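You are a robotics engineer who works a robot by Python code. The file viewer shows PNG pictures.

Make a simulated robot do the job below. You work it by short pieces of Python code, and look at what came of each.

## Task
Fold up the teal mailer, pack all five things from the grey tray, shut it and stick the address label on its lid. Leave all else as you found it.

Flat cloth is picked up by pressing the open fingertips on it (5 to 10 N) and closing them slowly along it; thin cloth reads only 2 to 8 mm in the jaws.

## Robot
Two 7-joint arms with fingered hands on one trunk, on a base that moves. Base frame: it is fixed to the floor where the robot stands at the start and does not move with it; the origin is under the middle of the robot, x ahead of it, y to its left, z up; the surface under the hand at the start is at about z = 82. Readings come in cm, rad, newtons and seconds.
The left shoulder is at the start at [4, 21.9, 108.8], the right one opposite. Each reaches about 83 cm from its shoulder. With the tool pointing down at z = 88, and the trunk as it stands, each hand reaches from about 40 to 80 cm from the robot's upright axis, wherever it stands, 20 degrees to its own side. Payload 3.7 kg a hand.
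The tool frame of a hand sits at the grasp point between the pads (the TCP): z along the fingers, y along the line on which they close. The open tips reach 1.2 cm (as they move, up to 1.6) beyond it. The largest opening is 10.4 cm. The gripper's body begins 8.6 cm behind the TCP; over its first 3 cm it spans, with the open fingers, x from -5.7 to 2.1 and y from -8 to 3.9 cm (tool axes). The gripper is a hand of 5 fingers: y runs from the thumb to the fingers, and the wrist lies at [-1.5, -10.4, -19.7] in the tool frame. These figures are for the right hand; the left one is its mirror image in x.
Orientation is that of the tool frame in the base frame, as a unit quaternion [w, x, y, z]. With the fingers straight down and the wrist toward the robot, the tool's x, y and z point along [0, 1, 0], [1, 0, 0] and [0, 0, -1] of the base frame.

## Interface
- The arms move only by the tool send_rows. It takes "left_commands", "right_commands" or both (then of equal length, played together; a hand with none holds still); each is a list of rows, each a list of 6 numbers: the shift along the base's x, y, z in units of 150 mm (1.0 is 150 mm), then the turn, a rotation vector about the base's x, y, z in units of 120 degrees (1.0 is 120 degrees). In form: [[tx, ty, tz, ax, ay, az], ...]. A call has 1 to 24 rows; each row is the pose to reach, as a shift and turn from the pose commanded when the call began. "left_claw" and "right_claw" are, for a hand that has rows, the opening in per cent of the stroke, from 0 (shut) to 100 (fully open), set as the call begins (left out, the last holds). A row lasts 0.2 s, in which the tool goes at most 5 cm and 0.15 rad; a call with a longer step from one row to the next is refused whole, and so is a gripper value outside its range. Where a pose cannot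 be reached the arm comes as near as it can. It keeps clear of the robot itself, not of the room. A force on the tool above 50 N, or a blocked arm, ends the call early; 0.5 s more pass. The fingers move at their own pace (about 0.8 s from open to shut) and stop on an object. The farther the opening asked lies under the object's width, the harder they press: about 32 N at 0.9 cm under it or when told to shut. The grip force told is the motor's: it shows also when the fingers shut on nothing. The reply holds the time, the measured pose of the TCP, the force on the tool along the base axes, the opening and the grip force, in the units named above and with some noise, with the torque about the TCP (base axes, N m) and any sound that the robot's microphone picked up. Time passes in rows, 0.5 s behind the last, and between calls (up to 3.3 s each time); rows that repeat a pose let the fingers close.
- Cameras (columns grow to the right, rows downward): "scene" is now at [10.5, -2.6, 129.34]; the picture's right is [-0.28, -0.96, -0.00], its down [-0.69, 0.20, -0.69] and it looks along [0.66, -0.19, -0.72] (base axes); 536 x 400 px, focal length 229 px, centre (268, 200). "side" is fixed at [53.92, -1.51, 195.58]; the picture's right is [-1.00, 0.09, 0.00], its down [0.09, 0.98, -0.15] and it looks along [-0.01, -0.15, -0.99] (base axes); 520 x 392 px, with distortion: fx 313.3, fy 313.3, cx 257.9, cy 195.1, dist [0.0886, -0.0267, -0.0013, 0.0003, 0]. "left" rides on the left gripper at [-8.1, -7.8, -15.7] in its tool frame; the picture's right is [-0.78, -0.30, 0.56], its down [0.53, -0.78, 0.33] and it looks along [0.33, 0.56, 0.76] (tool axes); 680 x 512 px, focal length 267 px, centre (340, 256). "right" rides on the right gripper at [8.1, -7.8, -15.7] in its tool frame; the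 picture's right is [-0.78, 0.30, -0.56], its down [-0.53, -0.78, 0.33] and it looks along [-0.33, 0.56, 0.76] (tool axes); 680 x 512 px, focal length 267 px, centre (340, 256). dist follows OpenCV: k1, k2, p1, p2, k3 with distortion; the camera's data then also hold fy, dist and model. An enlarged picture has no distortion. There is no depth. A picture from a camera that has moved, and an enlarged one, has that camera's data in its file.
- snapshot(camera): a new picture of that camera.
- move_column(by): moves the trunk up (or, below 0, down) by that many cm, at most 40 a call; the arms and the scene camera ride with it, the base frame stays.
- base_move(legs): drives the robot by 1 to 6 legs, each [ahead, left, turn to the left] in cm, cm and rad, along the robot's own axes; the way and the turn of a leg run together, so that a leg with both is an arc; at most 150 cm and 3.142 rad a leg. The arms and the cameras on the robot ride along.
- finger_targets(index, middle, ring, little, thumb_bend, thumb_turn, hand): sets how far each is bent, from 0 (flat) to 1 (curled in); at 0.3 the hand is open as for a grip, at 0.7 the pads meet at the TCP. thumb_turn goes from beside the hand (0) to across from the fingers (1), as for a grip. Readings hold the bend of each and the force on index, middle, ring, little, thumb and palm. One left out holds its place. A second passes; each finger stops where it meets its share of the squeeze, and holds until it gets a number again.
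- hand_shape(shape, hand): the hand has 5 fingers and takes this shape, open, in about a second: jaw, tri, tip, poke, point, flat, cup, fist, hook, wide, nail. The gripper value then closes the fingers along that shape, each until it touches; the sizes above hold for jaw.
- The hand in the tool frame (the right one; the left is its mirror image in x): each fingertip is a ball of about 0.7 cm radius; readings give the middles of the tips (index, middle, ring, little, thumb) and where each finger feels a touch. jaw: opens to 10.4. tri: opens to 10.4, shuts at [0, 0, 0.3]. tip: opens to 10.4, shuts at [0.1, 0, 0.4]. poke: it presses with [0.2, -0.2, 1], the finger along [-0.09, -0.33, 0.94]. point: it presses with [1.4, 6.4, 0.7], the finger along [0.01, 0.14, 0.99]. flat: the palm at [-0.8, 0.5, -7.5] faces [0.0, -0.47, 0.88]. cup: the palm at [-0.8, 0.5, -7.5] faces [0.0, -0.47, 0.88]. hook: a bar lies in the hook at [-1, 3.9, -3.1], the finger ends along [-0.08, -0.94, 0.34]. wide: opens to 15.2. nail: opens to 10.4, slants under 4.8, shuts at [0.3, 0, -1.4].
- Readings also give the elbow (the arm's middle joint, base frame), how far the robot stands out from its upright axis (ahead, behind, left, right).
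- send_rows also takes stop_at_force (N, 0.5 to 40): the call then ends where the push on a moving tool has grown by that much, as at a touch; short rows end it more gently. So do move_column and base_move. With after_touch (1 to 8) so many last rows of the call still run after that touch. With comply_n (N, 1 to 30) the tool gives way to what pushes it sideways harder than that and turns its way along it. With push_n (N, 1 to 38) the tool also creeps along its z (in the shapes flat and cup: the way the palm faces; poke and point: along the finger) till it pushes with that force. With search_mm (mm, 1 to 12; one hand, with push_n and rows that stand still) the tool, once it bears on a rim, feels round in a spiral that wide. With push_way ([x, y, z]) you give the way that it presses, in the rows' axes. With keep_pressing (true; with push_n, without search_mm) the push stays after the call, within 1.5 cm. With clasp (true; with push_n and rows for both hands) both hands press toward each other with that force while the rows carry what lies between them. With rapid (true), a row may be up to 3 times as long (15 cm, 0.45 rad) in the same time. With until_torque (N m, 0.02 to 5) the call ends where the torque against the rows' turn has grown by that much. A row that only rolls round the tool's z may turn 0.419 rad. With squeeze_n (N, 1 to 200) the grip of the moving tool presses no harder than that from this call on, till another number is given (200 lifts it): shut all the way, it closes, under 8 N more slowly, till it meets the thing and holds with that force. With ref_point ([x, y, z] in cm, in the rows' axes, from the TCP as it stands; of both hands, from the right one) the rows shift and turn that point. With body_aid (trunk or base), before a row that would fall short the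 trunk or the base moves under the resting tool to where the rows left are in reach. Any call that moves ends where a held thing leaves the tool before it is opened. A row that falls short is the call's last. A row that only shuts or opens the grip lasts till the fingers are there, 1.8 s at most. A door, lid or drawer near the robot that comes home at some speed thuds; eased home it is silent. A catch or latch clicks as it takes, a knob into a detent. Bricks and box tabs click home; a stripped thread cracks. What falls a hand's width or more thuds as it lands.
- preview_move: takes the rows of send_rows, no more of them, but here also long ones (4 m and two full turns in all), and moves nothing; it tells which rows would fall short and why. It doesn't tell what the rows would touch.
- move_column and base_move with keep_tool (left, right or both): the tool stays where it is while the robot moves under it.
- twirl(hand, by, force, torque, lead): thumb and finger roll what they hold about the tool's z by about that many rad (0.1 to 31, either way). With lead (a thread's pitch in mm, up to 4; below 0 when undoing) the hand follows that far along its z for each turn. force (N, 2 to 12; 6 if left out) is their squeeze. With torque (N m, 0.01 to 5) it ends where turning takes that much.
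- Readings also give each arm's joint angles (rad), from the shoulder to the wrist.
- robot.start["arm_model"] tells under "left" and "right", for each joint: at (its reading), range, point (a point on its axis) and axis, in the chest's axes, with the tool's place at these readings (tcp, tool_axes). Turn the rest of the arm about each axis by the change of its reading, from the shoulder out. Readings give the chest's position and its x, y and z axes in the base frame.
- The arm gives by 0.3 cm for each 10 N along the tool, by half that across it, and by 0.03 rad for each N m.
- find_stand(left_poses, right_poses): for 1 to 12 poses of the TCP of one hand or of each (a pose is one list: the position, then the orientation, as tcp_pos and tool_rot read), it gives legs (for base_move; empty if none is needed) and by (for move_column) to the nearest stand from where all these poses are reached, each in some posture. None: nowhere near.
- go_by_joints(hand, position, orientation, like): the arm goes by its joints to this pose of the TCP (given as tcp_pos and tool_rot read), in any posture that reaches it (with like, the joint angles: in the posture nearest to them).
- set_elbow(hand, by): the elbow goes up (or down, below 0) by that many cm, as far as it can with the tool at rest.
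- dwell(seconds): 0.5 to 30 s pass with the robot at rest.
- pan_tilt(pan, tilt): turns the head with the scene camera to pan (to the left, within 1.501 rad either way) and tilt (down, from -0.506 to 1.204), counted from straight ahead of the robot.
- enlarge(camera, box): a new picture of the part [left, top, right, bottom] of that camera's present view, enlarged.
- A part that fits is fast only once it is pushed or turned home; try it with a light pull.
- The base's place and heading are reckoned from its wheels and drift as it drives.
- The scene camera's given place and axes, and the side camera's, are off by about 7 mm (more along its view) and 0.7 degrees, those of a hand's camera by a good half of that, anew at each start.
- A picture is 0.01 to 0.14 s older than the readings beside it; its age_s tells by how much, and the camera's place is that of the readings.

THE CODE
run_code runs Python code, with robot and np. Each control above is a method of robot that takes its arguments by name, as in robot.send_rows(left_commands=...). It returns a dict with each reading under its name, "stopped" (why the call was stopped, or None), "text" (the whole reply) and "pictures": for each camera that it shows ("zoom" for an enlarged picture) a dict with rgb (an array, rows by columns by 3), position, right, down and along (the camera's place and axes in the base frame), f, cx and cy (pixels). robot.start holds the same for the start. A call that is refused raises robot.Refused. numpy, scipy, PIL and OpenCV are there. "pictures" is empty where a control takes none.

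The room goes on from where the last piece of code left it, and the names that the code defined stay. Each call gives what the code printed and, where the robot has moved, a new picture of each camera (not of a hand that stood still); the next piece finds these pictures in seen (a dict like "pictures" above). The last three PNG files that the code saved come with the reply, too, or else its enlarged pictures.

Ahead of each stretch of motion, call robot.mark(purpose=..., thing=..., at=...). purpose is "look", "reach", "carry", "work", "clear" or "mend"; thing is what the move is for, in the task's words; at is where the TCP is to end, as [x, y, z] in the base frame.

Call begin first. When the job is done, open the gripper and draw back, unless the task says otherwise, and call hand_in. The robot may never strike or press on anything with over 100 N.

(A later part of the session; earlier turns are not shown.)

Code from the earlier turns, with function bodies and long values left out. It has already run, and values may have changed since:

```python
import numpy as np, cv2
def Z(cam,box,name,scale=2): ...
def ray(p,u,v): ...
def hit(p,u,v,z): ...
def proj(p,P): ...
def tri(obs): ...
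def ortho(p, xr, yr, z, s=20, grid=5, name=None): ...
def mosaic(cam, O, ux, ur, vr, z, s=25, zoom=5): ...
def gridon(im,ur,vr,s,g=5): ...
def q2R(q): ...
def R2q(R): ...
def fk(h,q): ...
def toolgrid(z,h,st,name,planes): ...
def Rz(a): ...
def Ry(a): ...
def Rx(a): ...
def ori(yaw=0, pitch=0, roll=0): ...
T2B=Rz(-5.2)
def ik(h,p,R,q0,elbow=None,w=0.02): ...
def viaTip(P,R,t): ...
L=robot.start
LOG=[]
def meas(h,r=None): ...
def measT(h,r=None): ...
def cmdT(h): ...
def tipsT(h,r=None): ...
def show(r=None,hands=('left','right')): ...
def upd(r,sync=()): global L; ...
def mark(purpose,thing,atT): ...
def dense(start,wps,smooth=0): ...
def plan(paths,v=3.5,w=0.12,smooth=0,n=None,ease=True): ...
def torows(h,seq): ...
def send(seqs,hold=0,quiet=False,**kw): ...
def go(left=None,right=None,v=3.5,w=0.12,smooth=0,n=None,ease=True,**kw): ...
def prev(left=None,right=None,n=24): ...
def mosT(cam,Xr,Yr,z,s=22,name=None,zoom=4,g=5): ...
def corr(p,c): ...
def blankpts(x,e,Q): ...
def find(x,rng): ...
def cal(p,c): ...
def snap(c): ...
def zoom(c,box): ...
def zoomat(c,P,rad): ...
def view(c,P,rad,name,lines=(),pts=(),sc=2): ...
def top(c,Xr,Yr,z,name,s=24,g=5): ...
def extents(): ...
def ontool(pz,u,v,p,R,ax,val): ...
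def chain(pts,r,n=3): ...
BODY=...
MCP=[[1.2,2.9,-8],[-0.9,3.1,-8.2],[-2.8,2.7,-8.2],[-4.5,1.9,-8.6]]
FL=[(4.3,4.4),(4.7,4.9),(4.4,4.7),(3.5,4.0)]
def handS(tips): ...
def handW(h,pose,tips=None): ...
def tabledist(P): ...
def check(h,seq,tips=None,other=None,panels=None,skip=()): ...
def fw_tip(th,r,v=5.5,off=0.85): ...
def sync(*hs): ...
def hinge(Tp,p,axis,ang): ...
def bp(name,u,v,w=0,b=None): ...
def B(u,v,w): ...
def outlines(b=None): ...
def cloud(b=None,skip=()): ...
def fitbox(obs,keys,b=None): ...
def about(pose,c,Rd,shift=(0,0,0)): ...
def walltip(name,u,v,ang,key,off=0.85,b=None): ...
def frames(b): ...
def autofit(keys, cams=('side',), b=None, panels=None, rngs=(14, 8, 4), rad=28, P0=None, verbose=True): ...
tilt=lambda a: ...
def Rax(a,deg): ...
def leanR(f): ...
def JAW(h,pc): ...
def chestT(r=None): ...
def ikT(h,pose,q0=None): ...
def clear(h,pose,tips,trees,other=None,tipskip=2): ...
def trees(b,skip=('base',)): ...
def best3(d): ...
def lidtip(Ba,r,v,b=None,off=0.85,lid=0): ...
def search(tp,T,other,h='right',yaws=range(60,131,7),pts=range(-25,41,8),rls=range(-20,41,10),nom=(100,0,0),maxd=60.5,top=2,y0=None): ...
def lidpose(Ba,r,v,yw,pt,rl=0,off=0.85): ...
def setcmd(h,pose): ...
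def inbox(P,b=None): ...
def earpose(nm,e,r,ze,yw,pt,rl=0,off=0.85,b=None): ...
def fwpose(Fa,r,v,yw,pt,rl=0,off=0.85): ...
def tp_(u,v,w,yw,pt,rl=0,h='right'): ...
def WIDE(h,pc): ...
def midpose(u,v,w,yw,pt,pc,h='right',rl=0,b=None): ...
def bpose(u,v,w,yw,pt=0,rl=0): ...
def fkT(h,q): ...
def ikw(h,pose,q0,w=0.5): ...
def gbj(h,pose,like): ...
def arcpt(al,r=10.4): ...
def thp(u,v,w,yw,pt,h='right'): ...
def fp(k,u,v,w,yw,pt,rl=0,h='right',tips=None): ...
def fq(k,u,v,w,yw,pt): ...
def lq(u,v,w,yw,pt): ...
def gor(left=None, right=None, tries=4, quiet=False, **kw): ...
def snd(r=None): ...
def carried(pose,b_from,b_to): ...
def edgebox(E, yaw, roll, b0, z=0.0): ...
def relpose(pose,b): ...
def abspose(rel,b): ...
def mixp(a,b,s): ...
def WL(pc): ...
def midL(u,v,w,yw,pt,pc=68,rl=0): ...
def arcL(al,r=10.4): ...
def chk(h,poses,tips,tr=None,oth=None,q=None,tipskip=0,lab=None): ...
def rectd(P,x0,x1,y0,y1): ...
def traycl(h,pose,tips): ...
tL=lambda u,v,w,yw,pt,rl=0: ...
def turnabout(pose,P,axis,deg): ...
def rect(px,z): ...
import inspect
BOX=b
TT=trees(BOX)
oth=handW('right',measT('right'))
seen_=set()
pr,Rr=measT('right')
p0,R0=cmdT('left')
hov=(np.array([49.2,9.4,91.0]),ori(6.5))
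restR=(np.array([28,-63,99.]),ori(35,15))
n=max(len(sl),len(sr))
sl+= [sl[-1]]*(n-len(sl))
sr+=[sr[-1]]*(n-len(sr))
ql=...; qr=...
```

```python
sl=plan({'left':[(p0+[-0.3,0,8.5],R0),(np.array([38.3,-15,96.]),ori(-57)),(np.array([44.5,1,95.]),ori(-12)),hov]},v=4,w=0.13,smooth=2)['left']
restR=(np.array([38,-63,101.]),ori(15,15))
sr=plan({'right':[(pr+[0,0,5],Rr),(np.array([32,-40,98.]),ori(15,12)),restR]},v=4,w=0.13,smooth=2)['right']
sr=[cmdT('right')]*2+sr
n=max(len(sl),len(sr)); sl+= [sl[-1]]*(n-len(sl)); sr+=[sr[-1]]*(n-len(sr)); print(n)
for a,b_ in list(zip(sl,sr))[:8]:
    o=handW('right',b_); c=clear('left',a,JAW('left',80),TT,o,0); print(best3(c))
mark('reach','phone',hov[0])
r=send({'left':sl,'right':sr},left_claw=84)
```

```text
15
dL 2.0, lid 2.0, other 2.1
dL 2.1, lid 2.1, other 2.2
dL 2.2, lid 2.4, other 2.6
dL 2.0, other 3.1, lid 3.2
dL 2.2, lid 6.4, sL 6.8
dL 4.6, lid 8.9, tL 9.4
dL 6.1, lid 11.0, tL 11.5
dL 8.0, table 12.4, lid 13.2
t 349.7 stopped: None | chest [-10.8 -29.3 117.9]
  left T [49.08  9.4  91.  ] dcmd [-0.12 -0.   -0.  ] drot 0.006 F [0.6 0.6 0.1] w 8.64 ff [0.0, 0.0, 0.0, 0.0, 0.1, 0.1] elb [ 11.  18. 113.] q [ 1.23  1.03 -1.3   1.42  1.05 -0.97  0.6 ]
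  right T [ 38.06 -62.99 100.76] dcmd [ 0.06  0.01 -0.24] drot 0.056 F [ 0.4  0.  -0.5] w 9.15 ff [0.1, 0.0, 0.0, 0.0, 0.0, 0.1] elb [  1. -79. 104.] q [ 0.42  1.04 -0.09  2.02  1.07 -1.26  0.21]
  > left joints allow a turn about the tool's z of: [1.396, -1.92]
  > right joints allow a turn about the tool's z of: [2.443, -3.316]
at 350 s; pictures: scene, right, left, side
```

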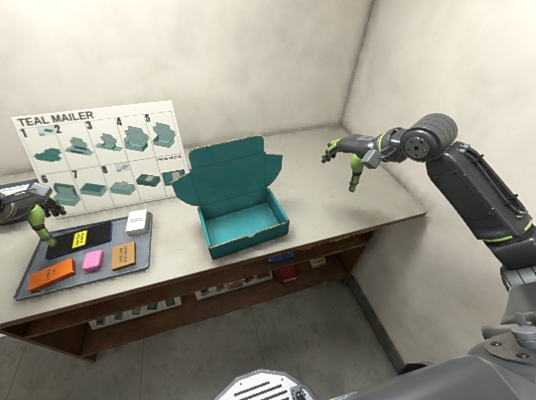

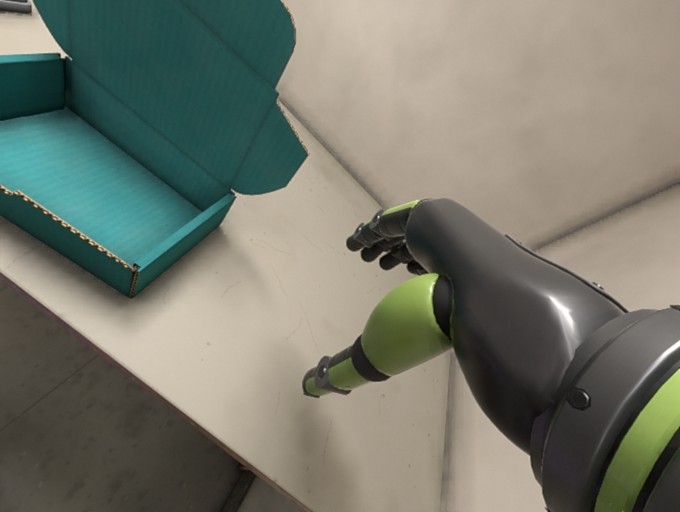

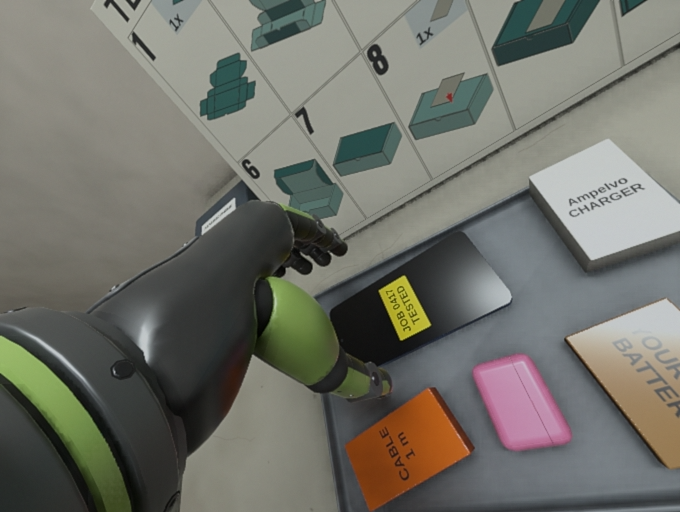

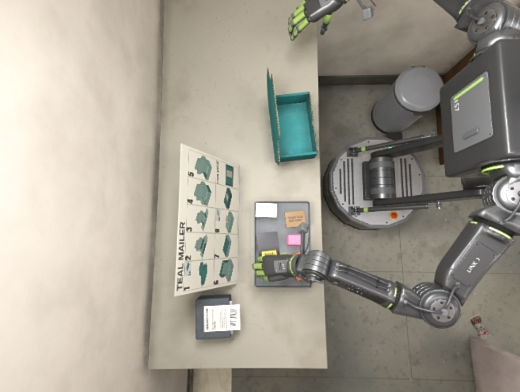

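```python
sync('right')
upd(robot.hand_shape(shape='tri',hand='left')); show(hands=('left',)); print(L['left_fingertips'])
TH={'charger':dict(c=(51.15,-7.15),s=(7.5,5.0),yaw=-2.2,top=85.2),'battery':dict(c=(40.74,-4.27),s=(6.9,5.4),yaw=5.8,top=83.77),'earbud':dict(c=(41.17,3.16),s=(5.2,4.0),yaw=0.2,top=84.1),'cable':dict(c=(39.74,12.0),s=(4.4,8.9),yaw=16.3,top=84.6),'phone':dict(c=(49.94,8.38),s=(7.4,15.9),yaw=6.5,top=83.24)}
def rect(t,z=None):
    a,b=np.array(t['s'])/2; return np.array([[a,b,0],[a,-b,0],[-a,-b,0],[-a,b,0],[a,b,0]])@Rz(t['yaw']).T+[*t['c'],t['top'] if z is None else z]
rim=np.array([[55.1,19.2,83.4],[55.1,-10.5,83.4],[35.5,-10.5,83.4],[35.5,19.2,83.4],[55.1,19.2,83.4]])
zl=view('left',[48,6,83],9,'a.png',lines=[rect(t) for t in TH.values()]+[rim],pts=tipsT('left'),sc=2)
zl2=view('left',[42,6,83],9,'b.png',lines=[rect(t) for t in TH.values()]+[rim],sc=2)
```

```text
t 350.6 stopped: None | chest [-10.8 -29.3 117.9]
  left T [49.09  9.37 90.98] dcmd [-0.11 -0.03 -0.02] drot 0.008 F [-0.8  0.1 -0.3] w 9.69 ff [0.0, 0.1, 0.0, 0.1, 0.0, 0.0] elb [ 11.  18. 113.] q [ 1.23  1.03 -1.3   1.42  1.05 -0.97  0.6 ]
[[-0.85, 5.44, 0.4], [0.92, 5.87, 0.36], [2.49, -0.66, -5.21], [3.67, -0.9, -5.71], [0.0, -5.9, 0.2]]
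at 351 s; pictures: scene, left, side, a.png, b.png
```

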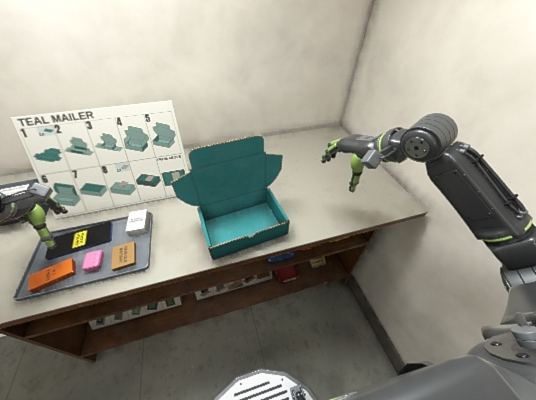

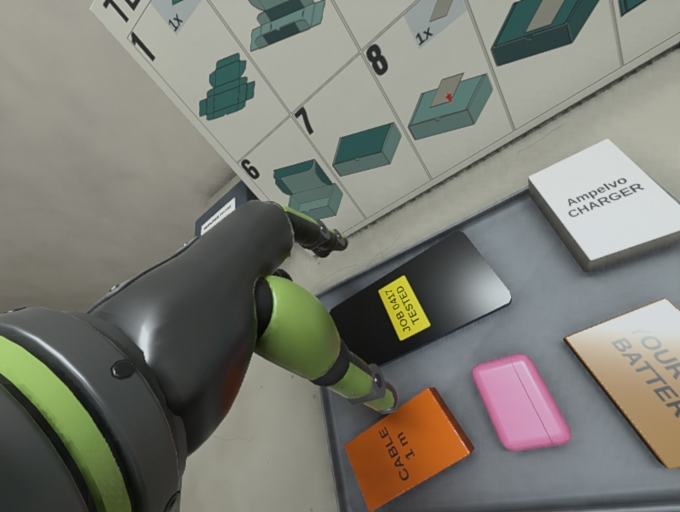

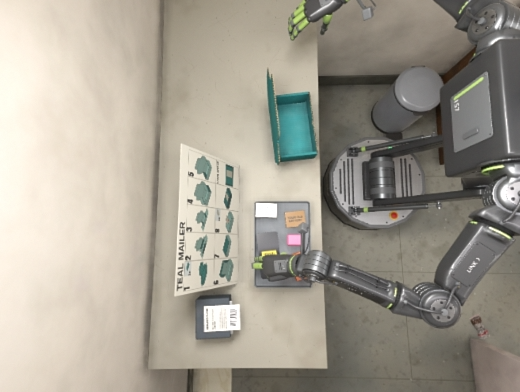

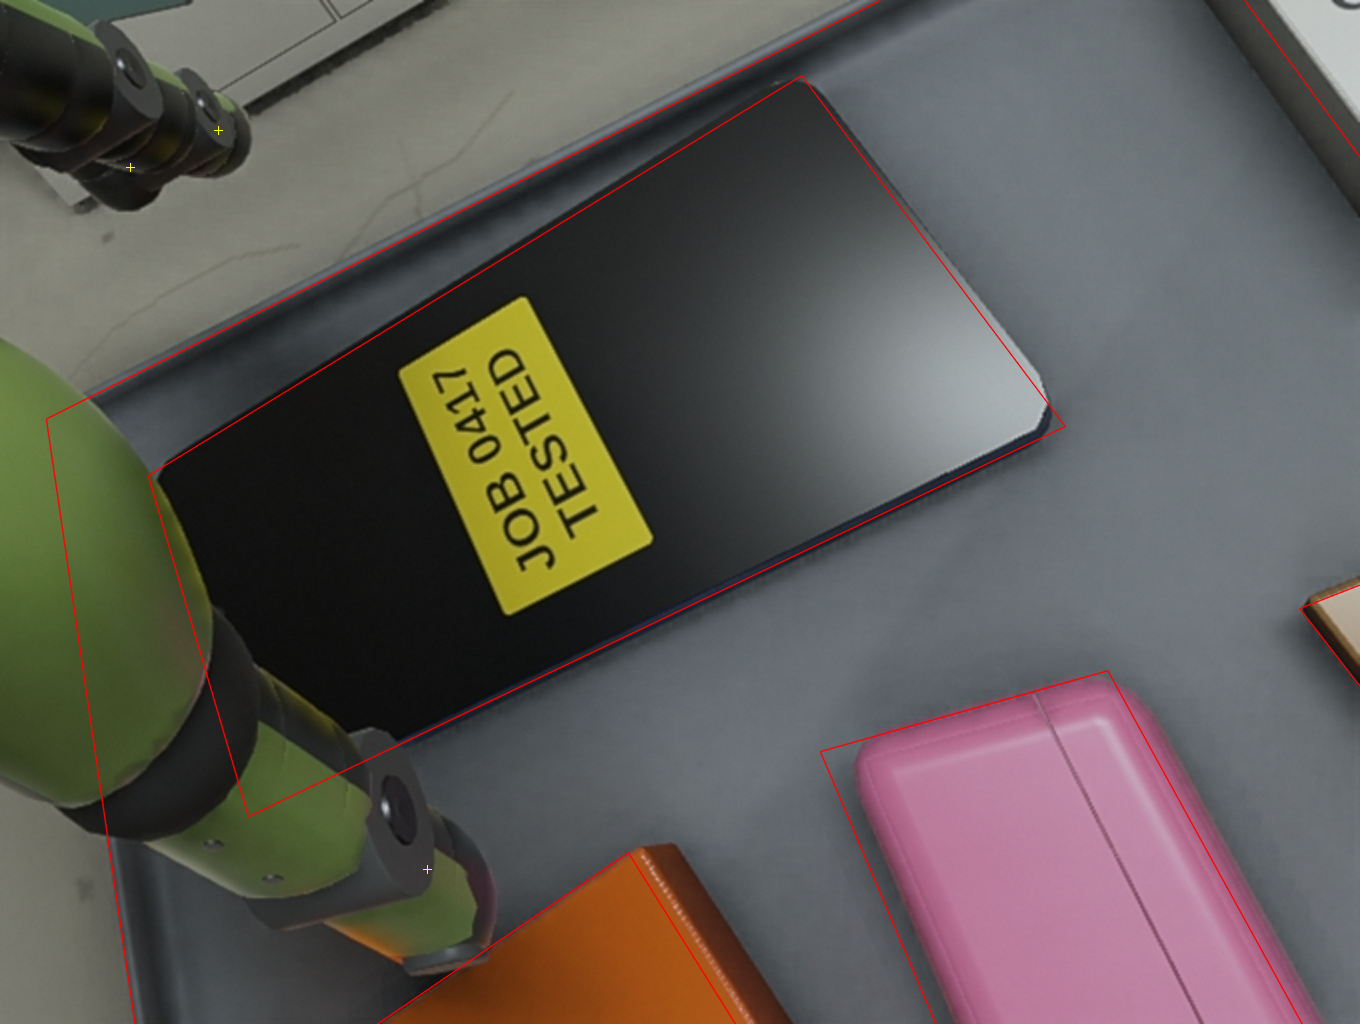

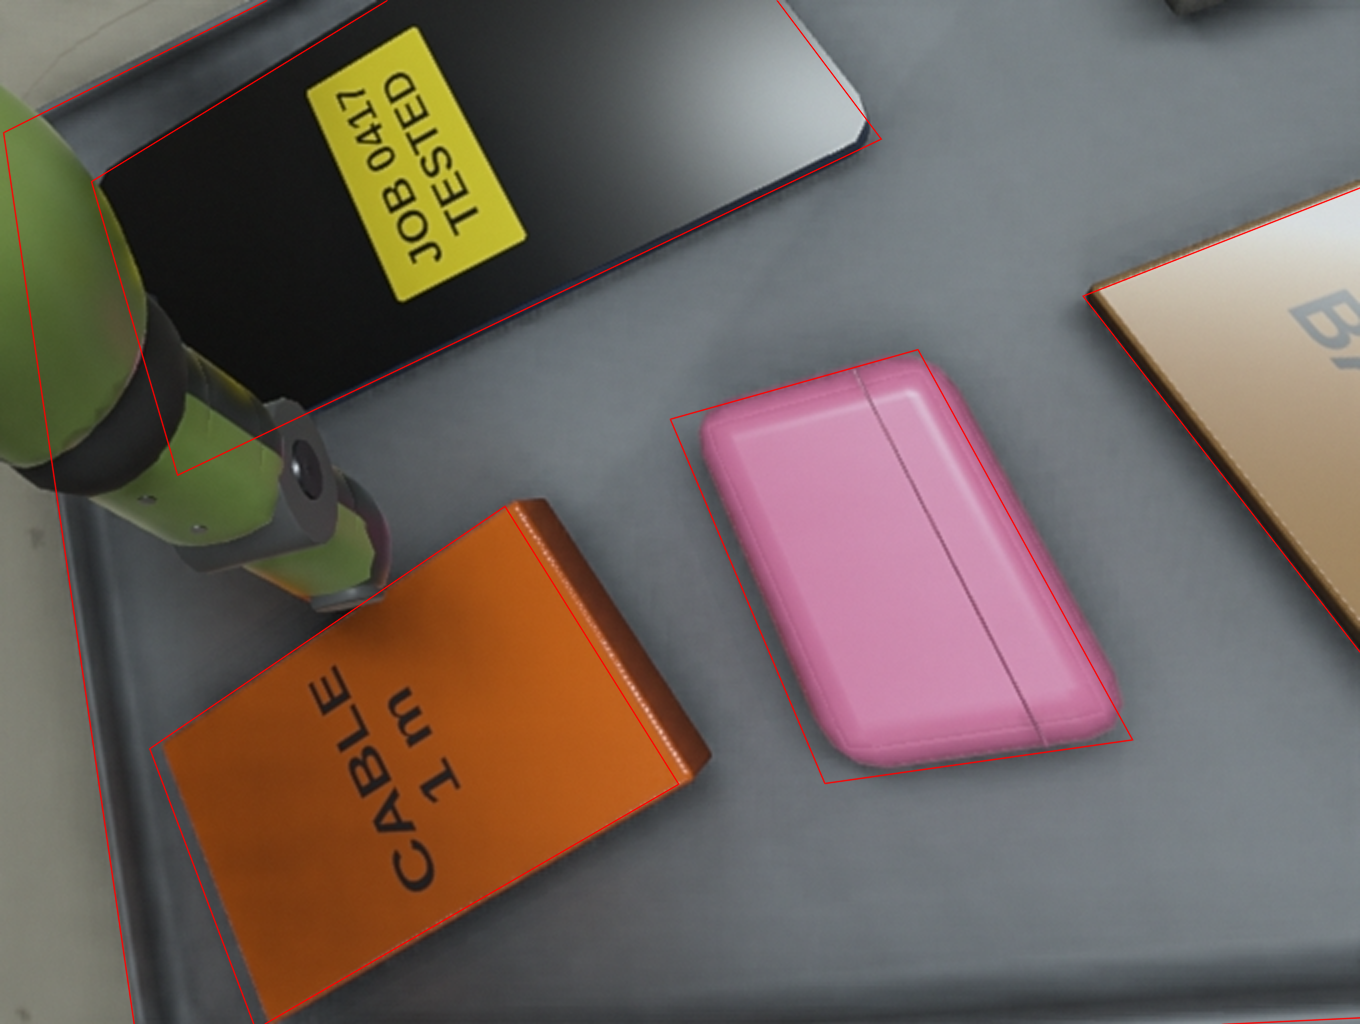

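```python
sp=snap('side'); cs=sp['position']
def tri2(pic,u,v,px,py,z0=83.2):
    P=np.array([58-py/28,22-px/28,z0]); d1=(P-cs)/np.linalg.norm(P-cs); d2=ray(pic,u,v)
    A=2*np.eye(3)-np.outer(d1,d1)-np.outer(d2,d2); b=(np.eye(3)-np.outer(d1,d1))@cs+(np.eye(3)-np.outer(d2,d2))@pic['position']; X=np.linalg.solve(A,b)
    return X.round(2),round(float(np.linalg.norm(np.cross(X-cs,d1))),2)
print('sticker',[tri2(zl,*a) for a in [(399,372,329,156),(526,295,413,147),(654,541,431,294),(506,616,346,303)]])
print('cable',[tri2(zl2,*a) for a in [(514,502,383,418),(688,778,417,538),(160,744,139,492),(270,1018,174,611)]])
print('earbud',[tri2(zl2,*a) for a in [(912,393,573,418),(735,435,492,418),(1030,715,553,531),(868,398,553,418)]])
print('battery',tri2(zl2,1095,290,651,394))
print('floor under cable corner',hit(zl2,546,500,82.45),hit(zl2,711,755,82.45))
for z in (83.2,83.3,83.4): print(z,[hit(zl,*a,z).round(2) for a in [(400,316),(600,192),(780,85),(700,590),(1000,447)]],'rim',[hit(zl,*a,z+0.15).round(2) for a in [(300,285),(500,184)]])
zl3=view('left',[54,9,83],3.2,'a.png',sc=2,pts=[[55,9,83.4],[53.6,9,83.25],[55,9,82.45]])
```

```text
sticker [(array([52.45, 10.21, 83.23]), 0.04), (array([52.78,  7.19, 83.31]), 0.07), (array([47.55,  6.56, 83.43]), 0.06), (array([47.22,  9.6 , 83.25]), 0.06)]
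cable [(array([43.15,  8.29, 84.16]), 0.02), (array([38.88,  7.08, 84.07]), 0.03), (array([40.58, 16.92, 84.18]), 0.03), (array([36.33, 15.71, 83.99]), 0.02)]
earbud [(array([43.19,  1.55, 84.37]), 0.01), (array([43.21,  4.36, 83.98]), 0.09), (array([38.93,  2.23, 83.02]), 0.09), (array([43.24,  2.2 , 84.57]), 0.08)]
battery (array([43.95, -1.31, 83.86]), 0.1)
floor under cable corner [43.09740422  8.23586186 82.45      ] [38.86182058  7.01079916 82.45      ]
83.2 [array([53.62,  9.81, 83.2 ]), array([54.18,  5.07, 83.2 ]), array([54.55,  1.29, 83.2 ]), array([46.63,  6.14, 83.2 ]), array([47.2,  1. , 83.2])] rim [array([55.26, 11.76, 83.35]), array([55.26,  6.82, 83.35])]
83.3 [array([53.57,  9.77, 83.3 ]), array([54.13,  5.05, 83.3 ]), array([54.5 ,  1.29, 83.3 ]), array([46.61,  6.11, 83.3 ]), array([47.18,  1.  , 83.3 ])] rim [array([55.21, 11.72, 83.45]), array([55.21,  6.79, 83.45])]
83.4 [array([53.52,  9.73, 83.4 ]), array([54.08,  5.03, 83.4 ]), array([54.45,  1.29, 83.4 ]), array([46.59,  6.09, 83.4 ]), array([47.15,  0.99, 83.4 ])] rim [array([55.15, 11.67, 83.55]), array([55.15,  6.77, 83.55])]
at 351 s; pictures: a.png
```

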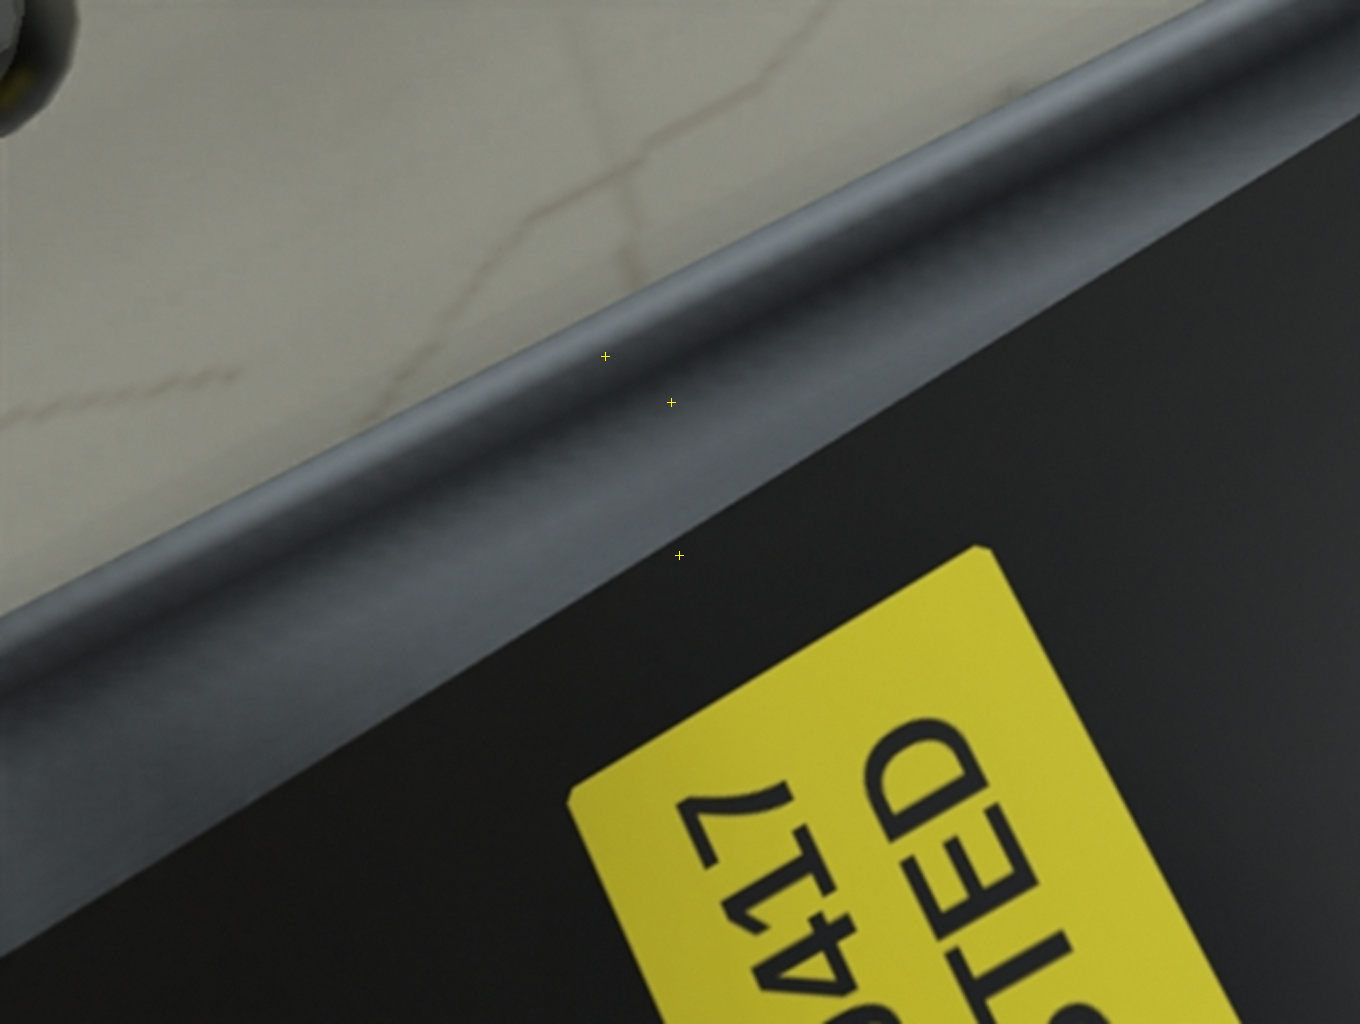

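```python
TH['phone'].update(top=83.3,c=(49.98,8.36),s=(7.35,15.9)); TH['cable']['top']=84.1; TH['earbud']['top']=84.4; TH['battery']['top']=83.82
g=(np.array([49.55,9.8,85.6]),ori(7))
mark('reach','phone',[49.3,9.8,83.55])
go(left=[g],left_claw=84,v=1.6,hold=1)
print(L['left_fingertips']); print(tipsT('left').round(2))
zl=view('left',[51,9,84],6,'a.png',lines=[rect(TH['phone']),rim],pts=list(tipsT('left')[:2]),sc=2)
```

```text
t 352.6 stopped: None | chest [-10.8 -29.3 117.9]
  left T [49.47  9.85 85.67] dcmd [-0.08  0.05  0.07] drot 0.009 F [-1.3 -0.2 -0.2] w 9.0 ff [0.0, 0.0, 0.0, 0.0, 0.0, 0.0] elb [ 11.  18. 111.] q [ 1.14  0.99 -1.31  1.33  1.   -0.86  0.61]
  right T [ 38.06 -63.   100.74] dcmd [ 0.   -0.01 -0.02] drot 0.000 F [-1.1 -0.   0.3] w 9.15 ff [0.0, 0.0, 0.0, 0.0, 0.0, 0.0] elb [  1. -79. 104.] q [ 0.42  1.04 -0.09  2.02  1.07 -1.26  0.21]
  > left joints allow a turn about the tool's z of: [1.222, -1.745]
[[-0.83, 4.65, 0.56], [0.88, 5.14, 0.44], [2.5, -0.7, -5.44], [3.63, -0.89, -6.24], [-0.01, -5.24, 0.28]]
[[54.18  9.6  85.09]
 [54.46 11.36 85.22]
 [48.49 12.21 91.13]
 [48.17 13.3  91.94]
 [44.27  9.21 85.4 ]]
at 353 s; pictures: scene, left, side, a.png
```

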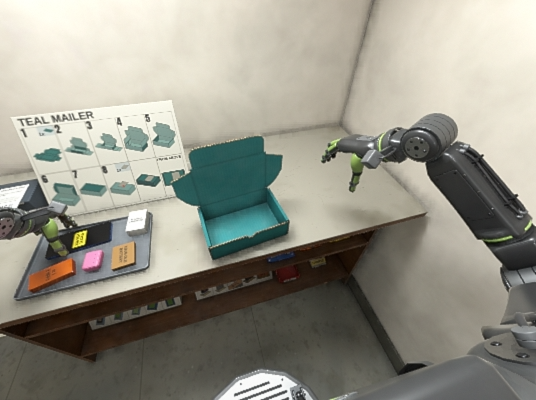

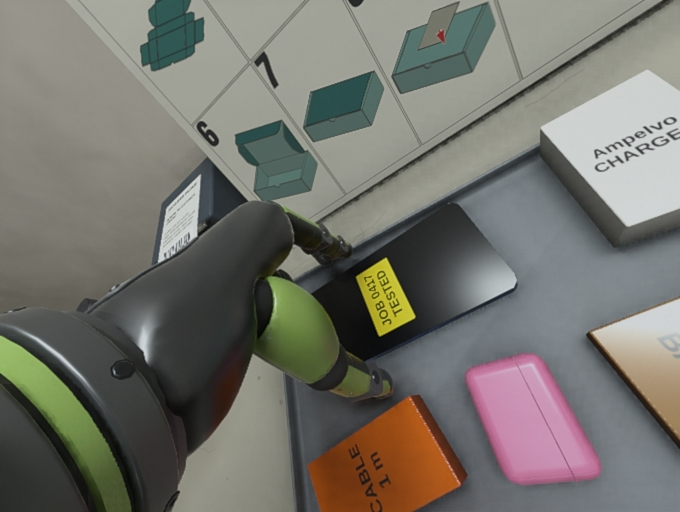

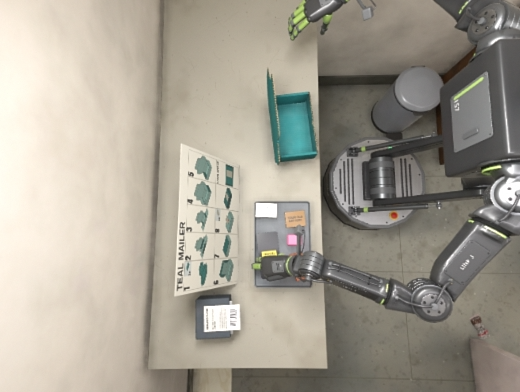

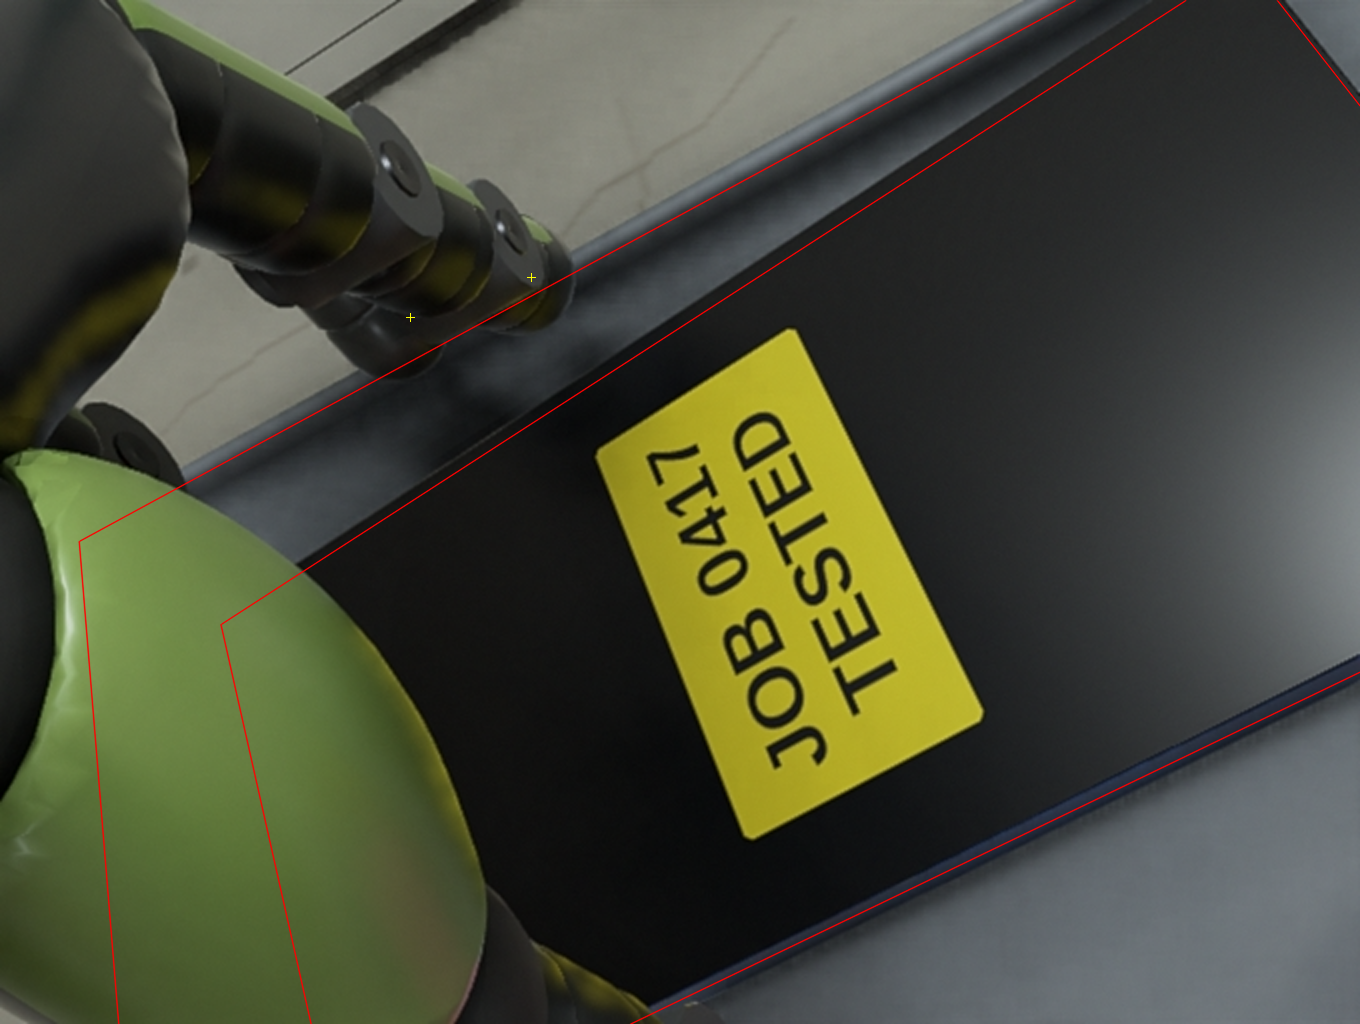

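```python
print(zl['position'],zl2['position'])
print('sticker',[tri2(zl,*a) for a in [(595,453,329,156),(794,326,413,147),(985,717,431,294),(749,841,346,303)]])
for z in (83.2,83.3,83.5): print(z,[hit(zl,*a,z).round(2) for a in [(400,492),(600,362),(900,162),(800,930),(1200,733)]],'rim',[hit(zl,*a,z+0.15).round(2) for a in [(300,415),(700,192)]])
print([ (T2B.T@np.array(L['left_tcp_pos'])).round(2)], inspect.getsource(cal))
zs=view('side',[53,9,84],4,'a.png',lines=[rect(TH['phone']),rim],pts=list(tipsT('left')[:2]),sc=2)
```

```text
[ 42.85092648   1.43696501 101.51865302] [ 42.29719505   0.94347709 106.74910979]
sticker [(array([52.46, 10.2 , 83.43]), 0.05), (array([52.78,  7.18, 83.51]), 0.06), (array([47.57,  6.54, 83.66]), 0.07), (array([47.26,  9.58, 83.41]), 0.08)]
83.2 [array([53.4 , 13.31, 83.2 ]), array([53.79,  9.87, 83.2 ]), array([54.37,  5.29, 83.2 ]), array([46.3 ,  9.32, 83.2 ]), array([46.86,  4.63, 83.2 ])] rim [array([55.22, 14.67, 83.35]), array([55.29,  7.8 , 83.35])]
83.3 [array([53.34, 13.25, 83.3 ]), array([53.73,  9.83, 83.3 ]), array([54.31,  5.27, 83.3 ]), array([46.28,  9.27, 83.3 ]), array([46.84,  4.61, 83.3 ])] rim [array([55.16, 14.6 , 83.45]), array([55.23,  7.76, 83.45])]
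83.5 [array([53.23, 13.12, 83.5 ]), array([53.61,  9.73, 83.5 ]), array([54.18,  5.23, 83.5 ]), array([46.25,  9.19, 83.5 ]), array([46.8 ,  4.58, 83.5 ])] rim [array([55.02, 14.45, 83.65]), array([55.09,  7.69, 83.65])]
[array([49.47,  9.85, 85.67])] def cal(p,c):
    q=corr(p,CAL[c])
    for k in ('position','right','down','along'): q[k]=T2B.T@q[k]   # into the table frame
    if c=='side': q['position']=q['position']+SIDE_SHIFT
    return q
at 353 s; pictures: a.png
```

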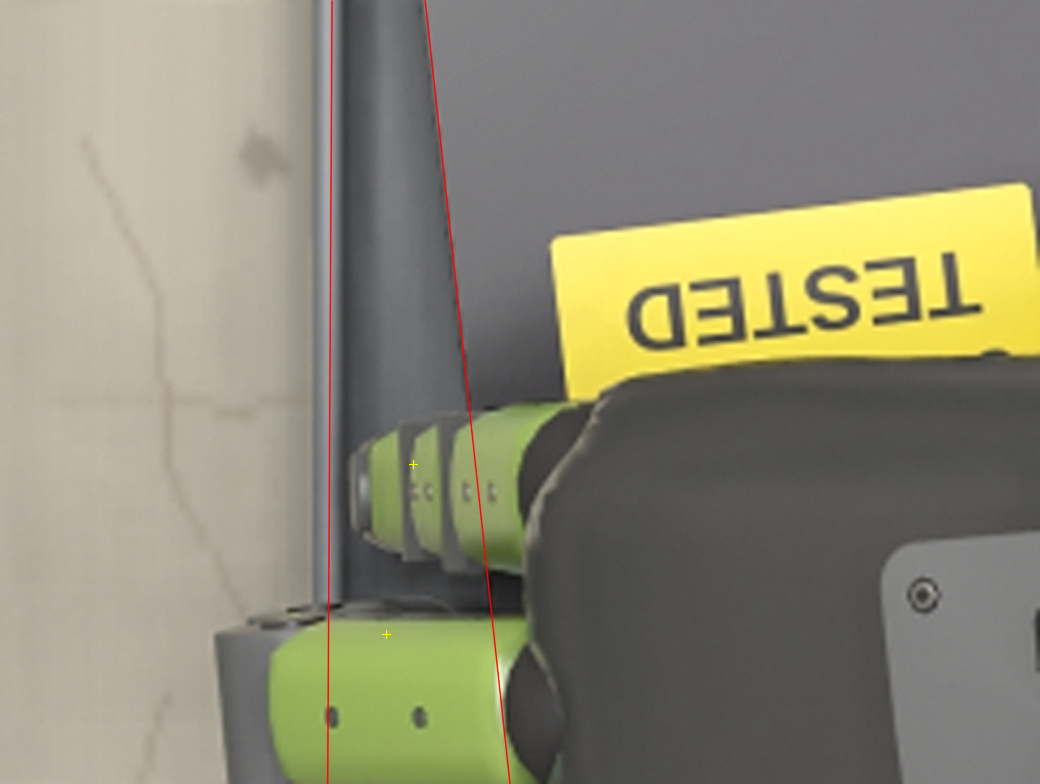

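```python
R=ori(9,1.5)
go(left=[(np.array([49.43,9.75,84.35]),R),(np.array([49.15,9.72,83.8]),R),(np.array([49.1,9.72,83.4]),R)],v=0.35,ease=False,stop_at_force=3.5)
print(tipsT('left').round(2))
zl=view('left',[50,9,84],7,'a.png',lines=[rect(TH['phone']),rim],sc=2)
```

```text
t 354.5 stopped: None | chest [-10.8 -29.3 117.9]
  left T [49.09  9.83 83.51] dcmd [-0.01  0.11  0.11] drot 0.002 F [ 0.9 -0.   1.4] w 8.58 ff [0.0, 0.3, 0.0, 0.0, 1.7, 0.0] elb [ 10.  18. 109.] q [ 1.08  0.99 -1.31  1.35  0.9  -0.81  0.74]
  right T [ 38.05 -63.02 100.75] dcmd [-0.01 -0.03 -0.01] drot 0.000 F [ 0.  -0.2 -0.6] w 9.15 ff [0.1, 0.0, 0.1, 0.0, 0.0, 0.1] elb [  1. -79. 104.] q [ 0.42  1.04 -0.09  2.02  1.07 -1.26  0.21]
  > left_touch: [-, [0.95, 4.55, 0.33], -, -, [-0.23, -5.59, 1.07]]
  > left joints allow a turn about the tool's z of: [1.222, -1.745]
[[54.26  9.78 83.35]
 [54.04 11.51 83.2 ]
 [47.87 12.17 88.93]
 [47.48 13.25 89.72]
 [43.93  8.99 83.1 ]]
at 354 s; pictures: scene, left, side, a.png
```

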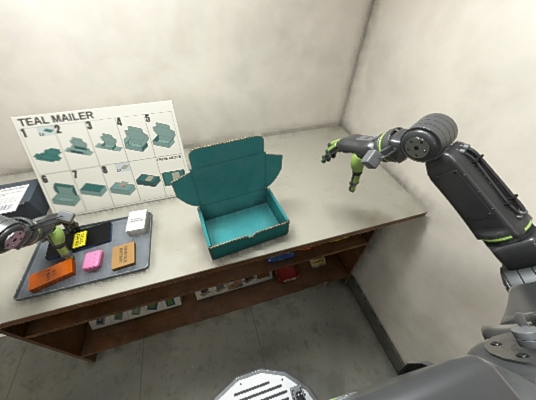

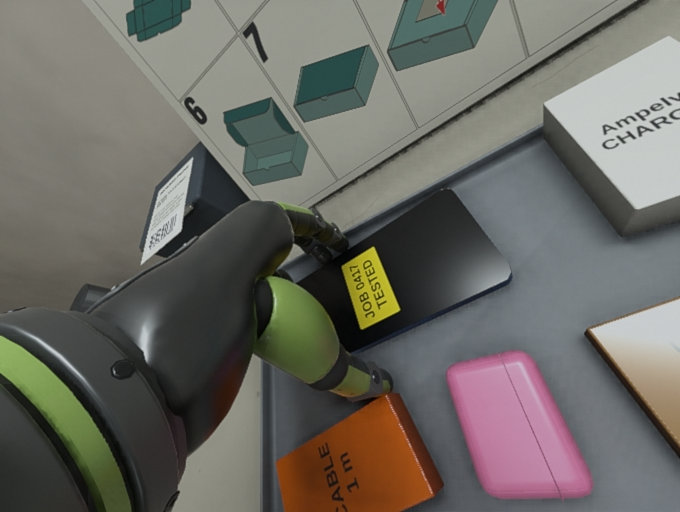

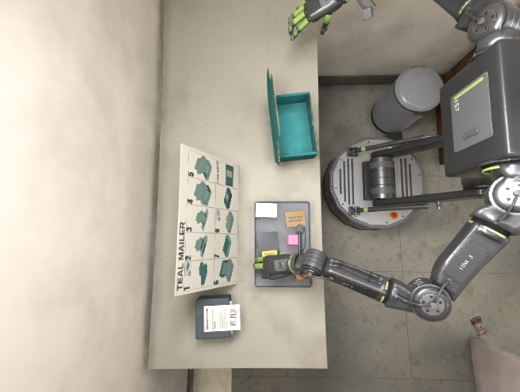

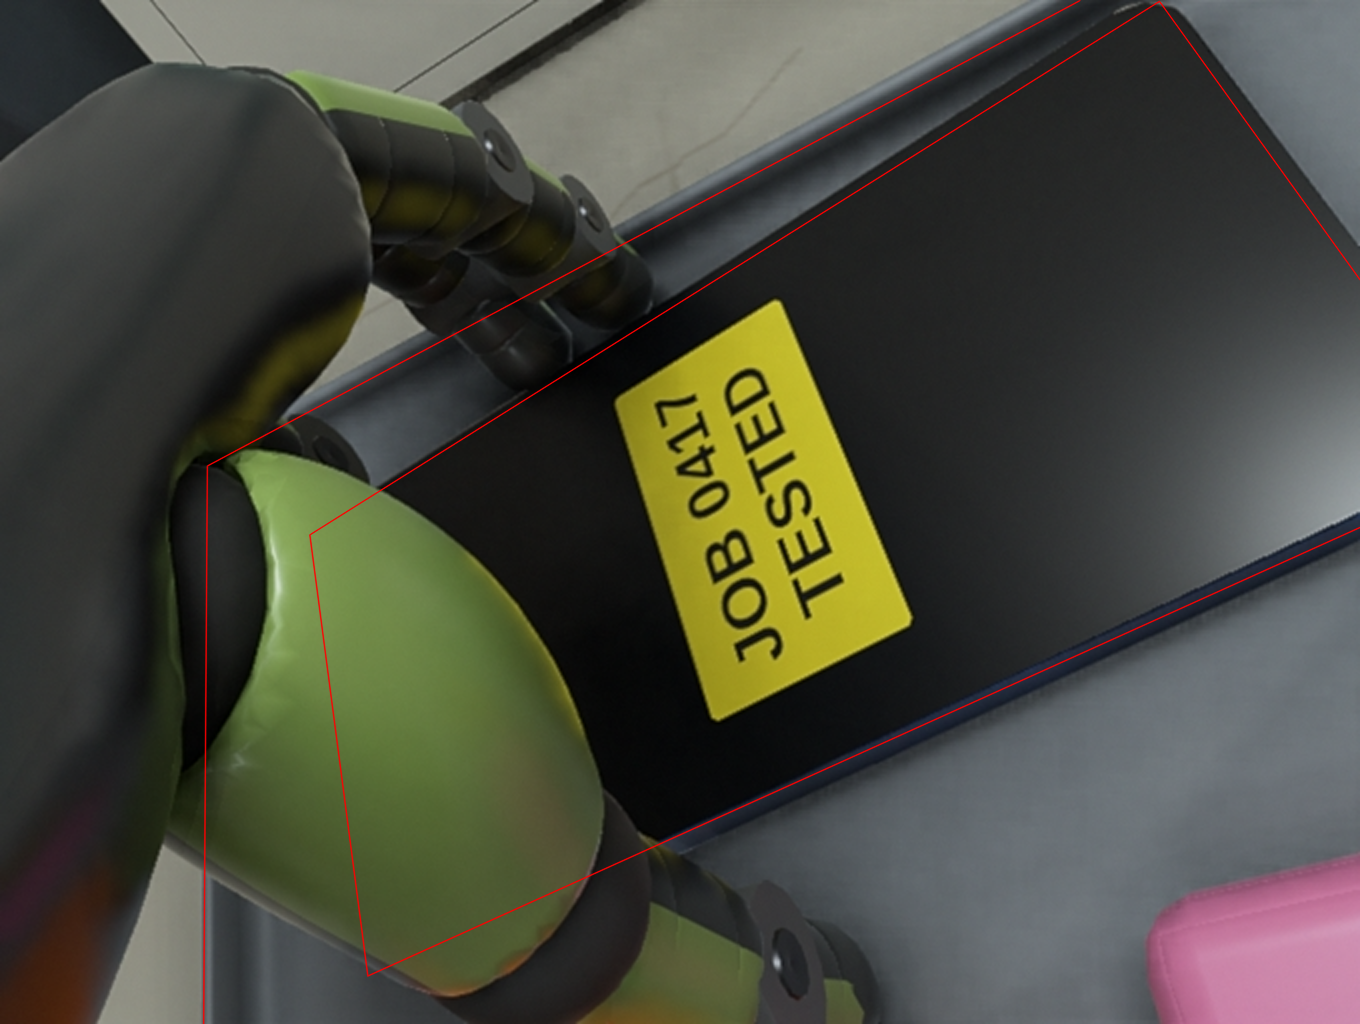

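```python
p,R=cmdT('left')
send({'left':[(p+[0.15,0,0.06],R)]*4},left_claw=0,squeeze_n=20)
print(tipsT('left').round(2), L['left_gripper_force'])
```

```text
t 355.8 stopped: None | chest [-10.8 -29.4 117.9]
  left T [49.03  9.79 83.57] dcmd [-0.22  0.07  0.11] drot 0.004 F [-1.4 -0.1  4.4] w 7.3 ff [1.4, 0.1, 0.0, 0.1, 5.7, 0.0] elb [ 11.  18. 109.] q [ 1.09  0.98 -1.31  1.35  0.91 -0.82  0.73]
  right T [ 38.04 -63.02 100.75] dcmd [-0.02 -0.03 -0.01] drot 0.000 F [-0.5 -0.   0.1] w 9.15 ff [0.0, 0.1, 0.0, 0.0, 0.0, 0.1] elb [  1. -79. 104.] q [ 0.42  1.04 -0.09  2.02  1.07 -1.26  0.21]
  > left_touch: [[-0.84, 4.01, 0.41], -, -, -, [-0.23, -4.06, 0.83]]
  > left joints allow a turn about the tool's z of: [1.222, -1.745]
[[53.76  9.69 83.34]
 [53.62 11.44 83.27]
 [47.83 12.11 89.18]
 [47.51 13.24 89.77]
 [45.16  9.17 83.16]] 19.9
at 356 s; pictures: scene, left, side
```

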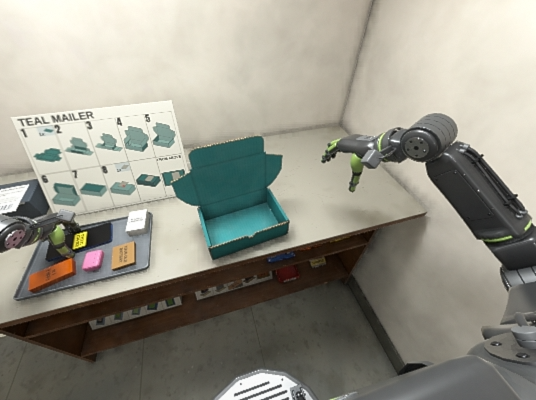

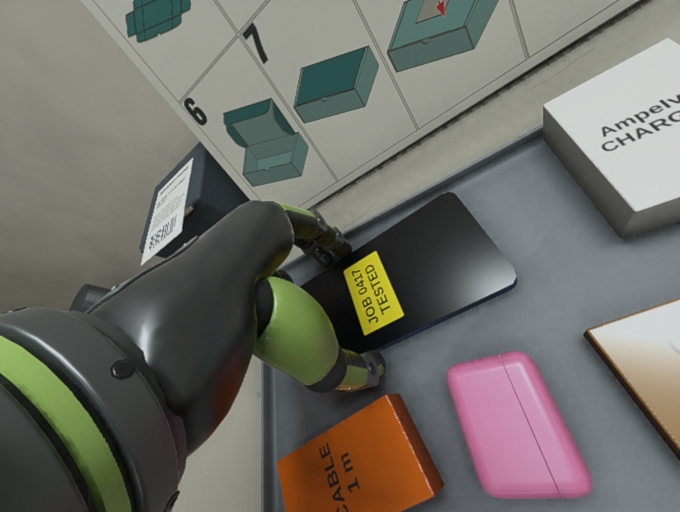

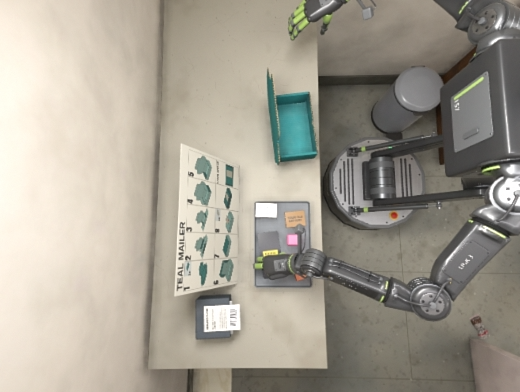

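```python
r=robot.snapshot(camera='left'); print(r.keys()); print(r['text'][:1500])
```

```text
dict_keys(['stopped', 'text', 'taken', 'pictures'])
taken
at 356 s; pictures: none, as the robot has not moved
```

```python
p,R=cmdT('left')
mark('carry','phone',B(0,1.5,1.4))
send({'left':[(p,R),(p+[-0.05,0,0.15],R),(p+[-0.1,0,0.6],R),(p+[-0.3,0,1.4],R),(p+[-0.5,0,2.4],R)]})
print(tipsT('left').round(2), L['left_gripper_force'])
zl=view('left',[49,7,85],8,'a.png',sc=2)
```

```text
t 357.5 stopped: stopped in row 5 (left hand): the held thing left the tool; the commanded pose is now the measured one | chest [-10.8 -29.4 118. ]
  left T [48.77  9.71 85.82] dcmd [0. 0. 0.] drot 0.000 F [-1.5  0.9  0.4] w 2.38 ff [0.0, 0.0, 0.0, 0.1, 0.0, 0.1] elb [ 10.  18. 110.] q [ 1.11  1.02 -1.29  1.4   0.92 -0.86  0.73]
  right T [ 38.09 -63.   100.74] dcmd [ 0.03 -0.01 -0.02] drot 0.000 F [ 0.   0.  -0.1] w 9.15 ff [0.0, 0.0, 0.1, 0.0, 0.1, 0.1] elb [  1. -79. 104.] q [ 0.42  1.04 -0.09  2.02  1.07 -1.26  0.21]
  > left joints allow a turn about the tool's z of: [1.396, -1.92]
  > stopped in row 5 (left hand): the held thing left the tool; the commanded pose is now the measured one
[[50.27  9.23 85.81]
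 [50.2  10.84 85.85]
 [47.84 12.13 92.36]
 [47.36 13.27 92.89]
 [49.33  9.63 86.32]] 20.3
at 358 s; pictures: scene, left, side, a.png
```

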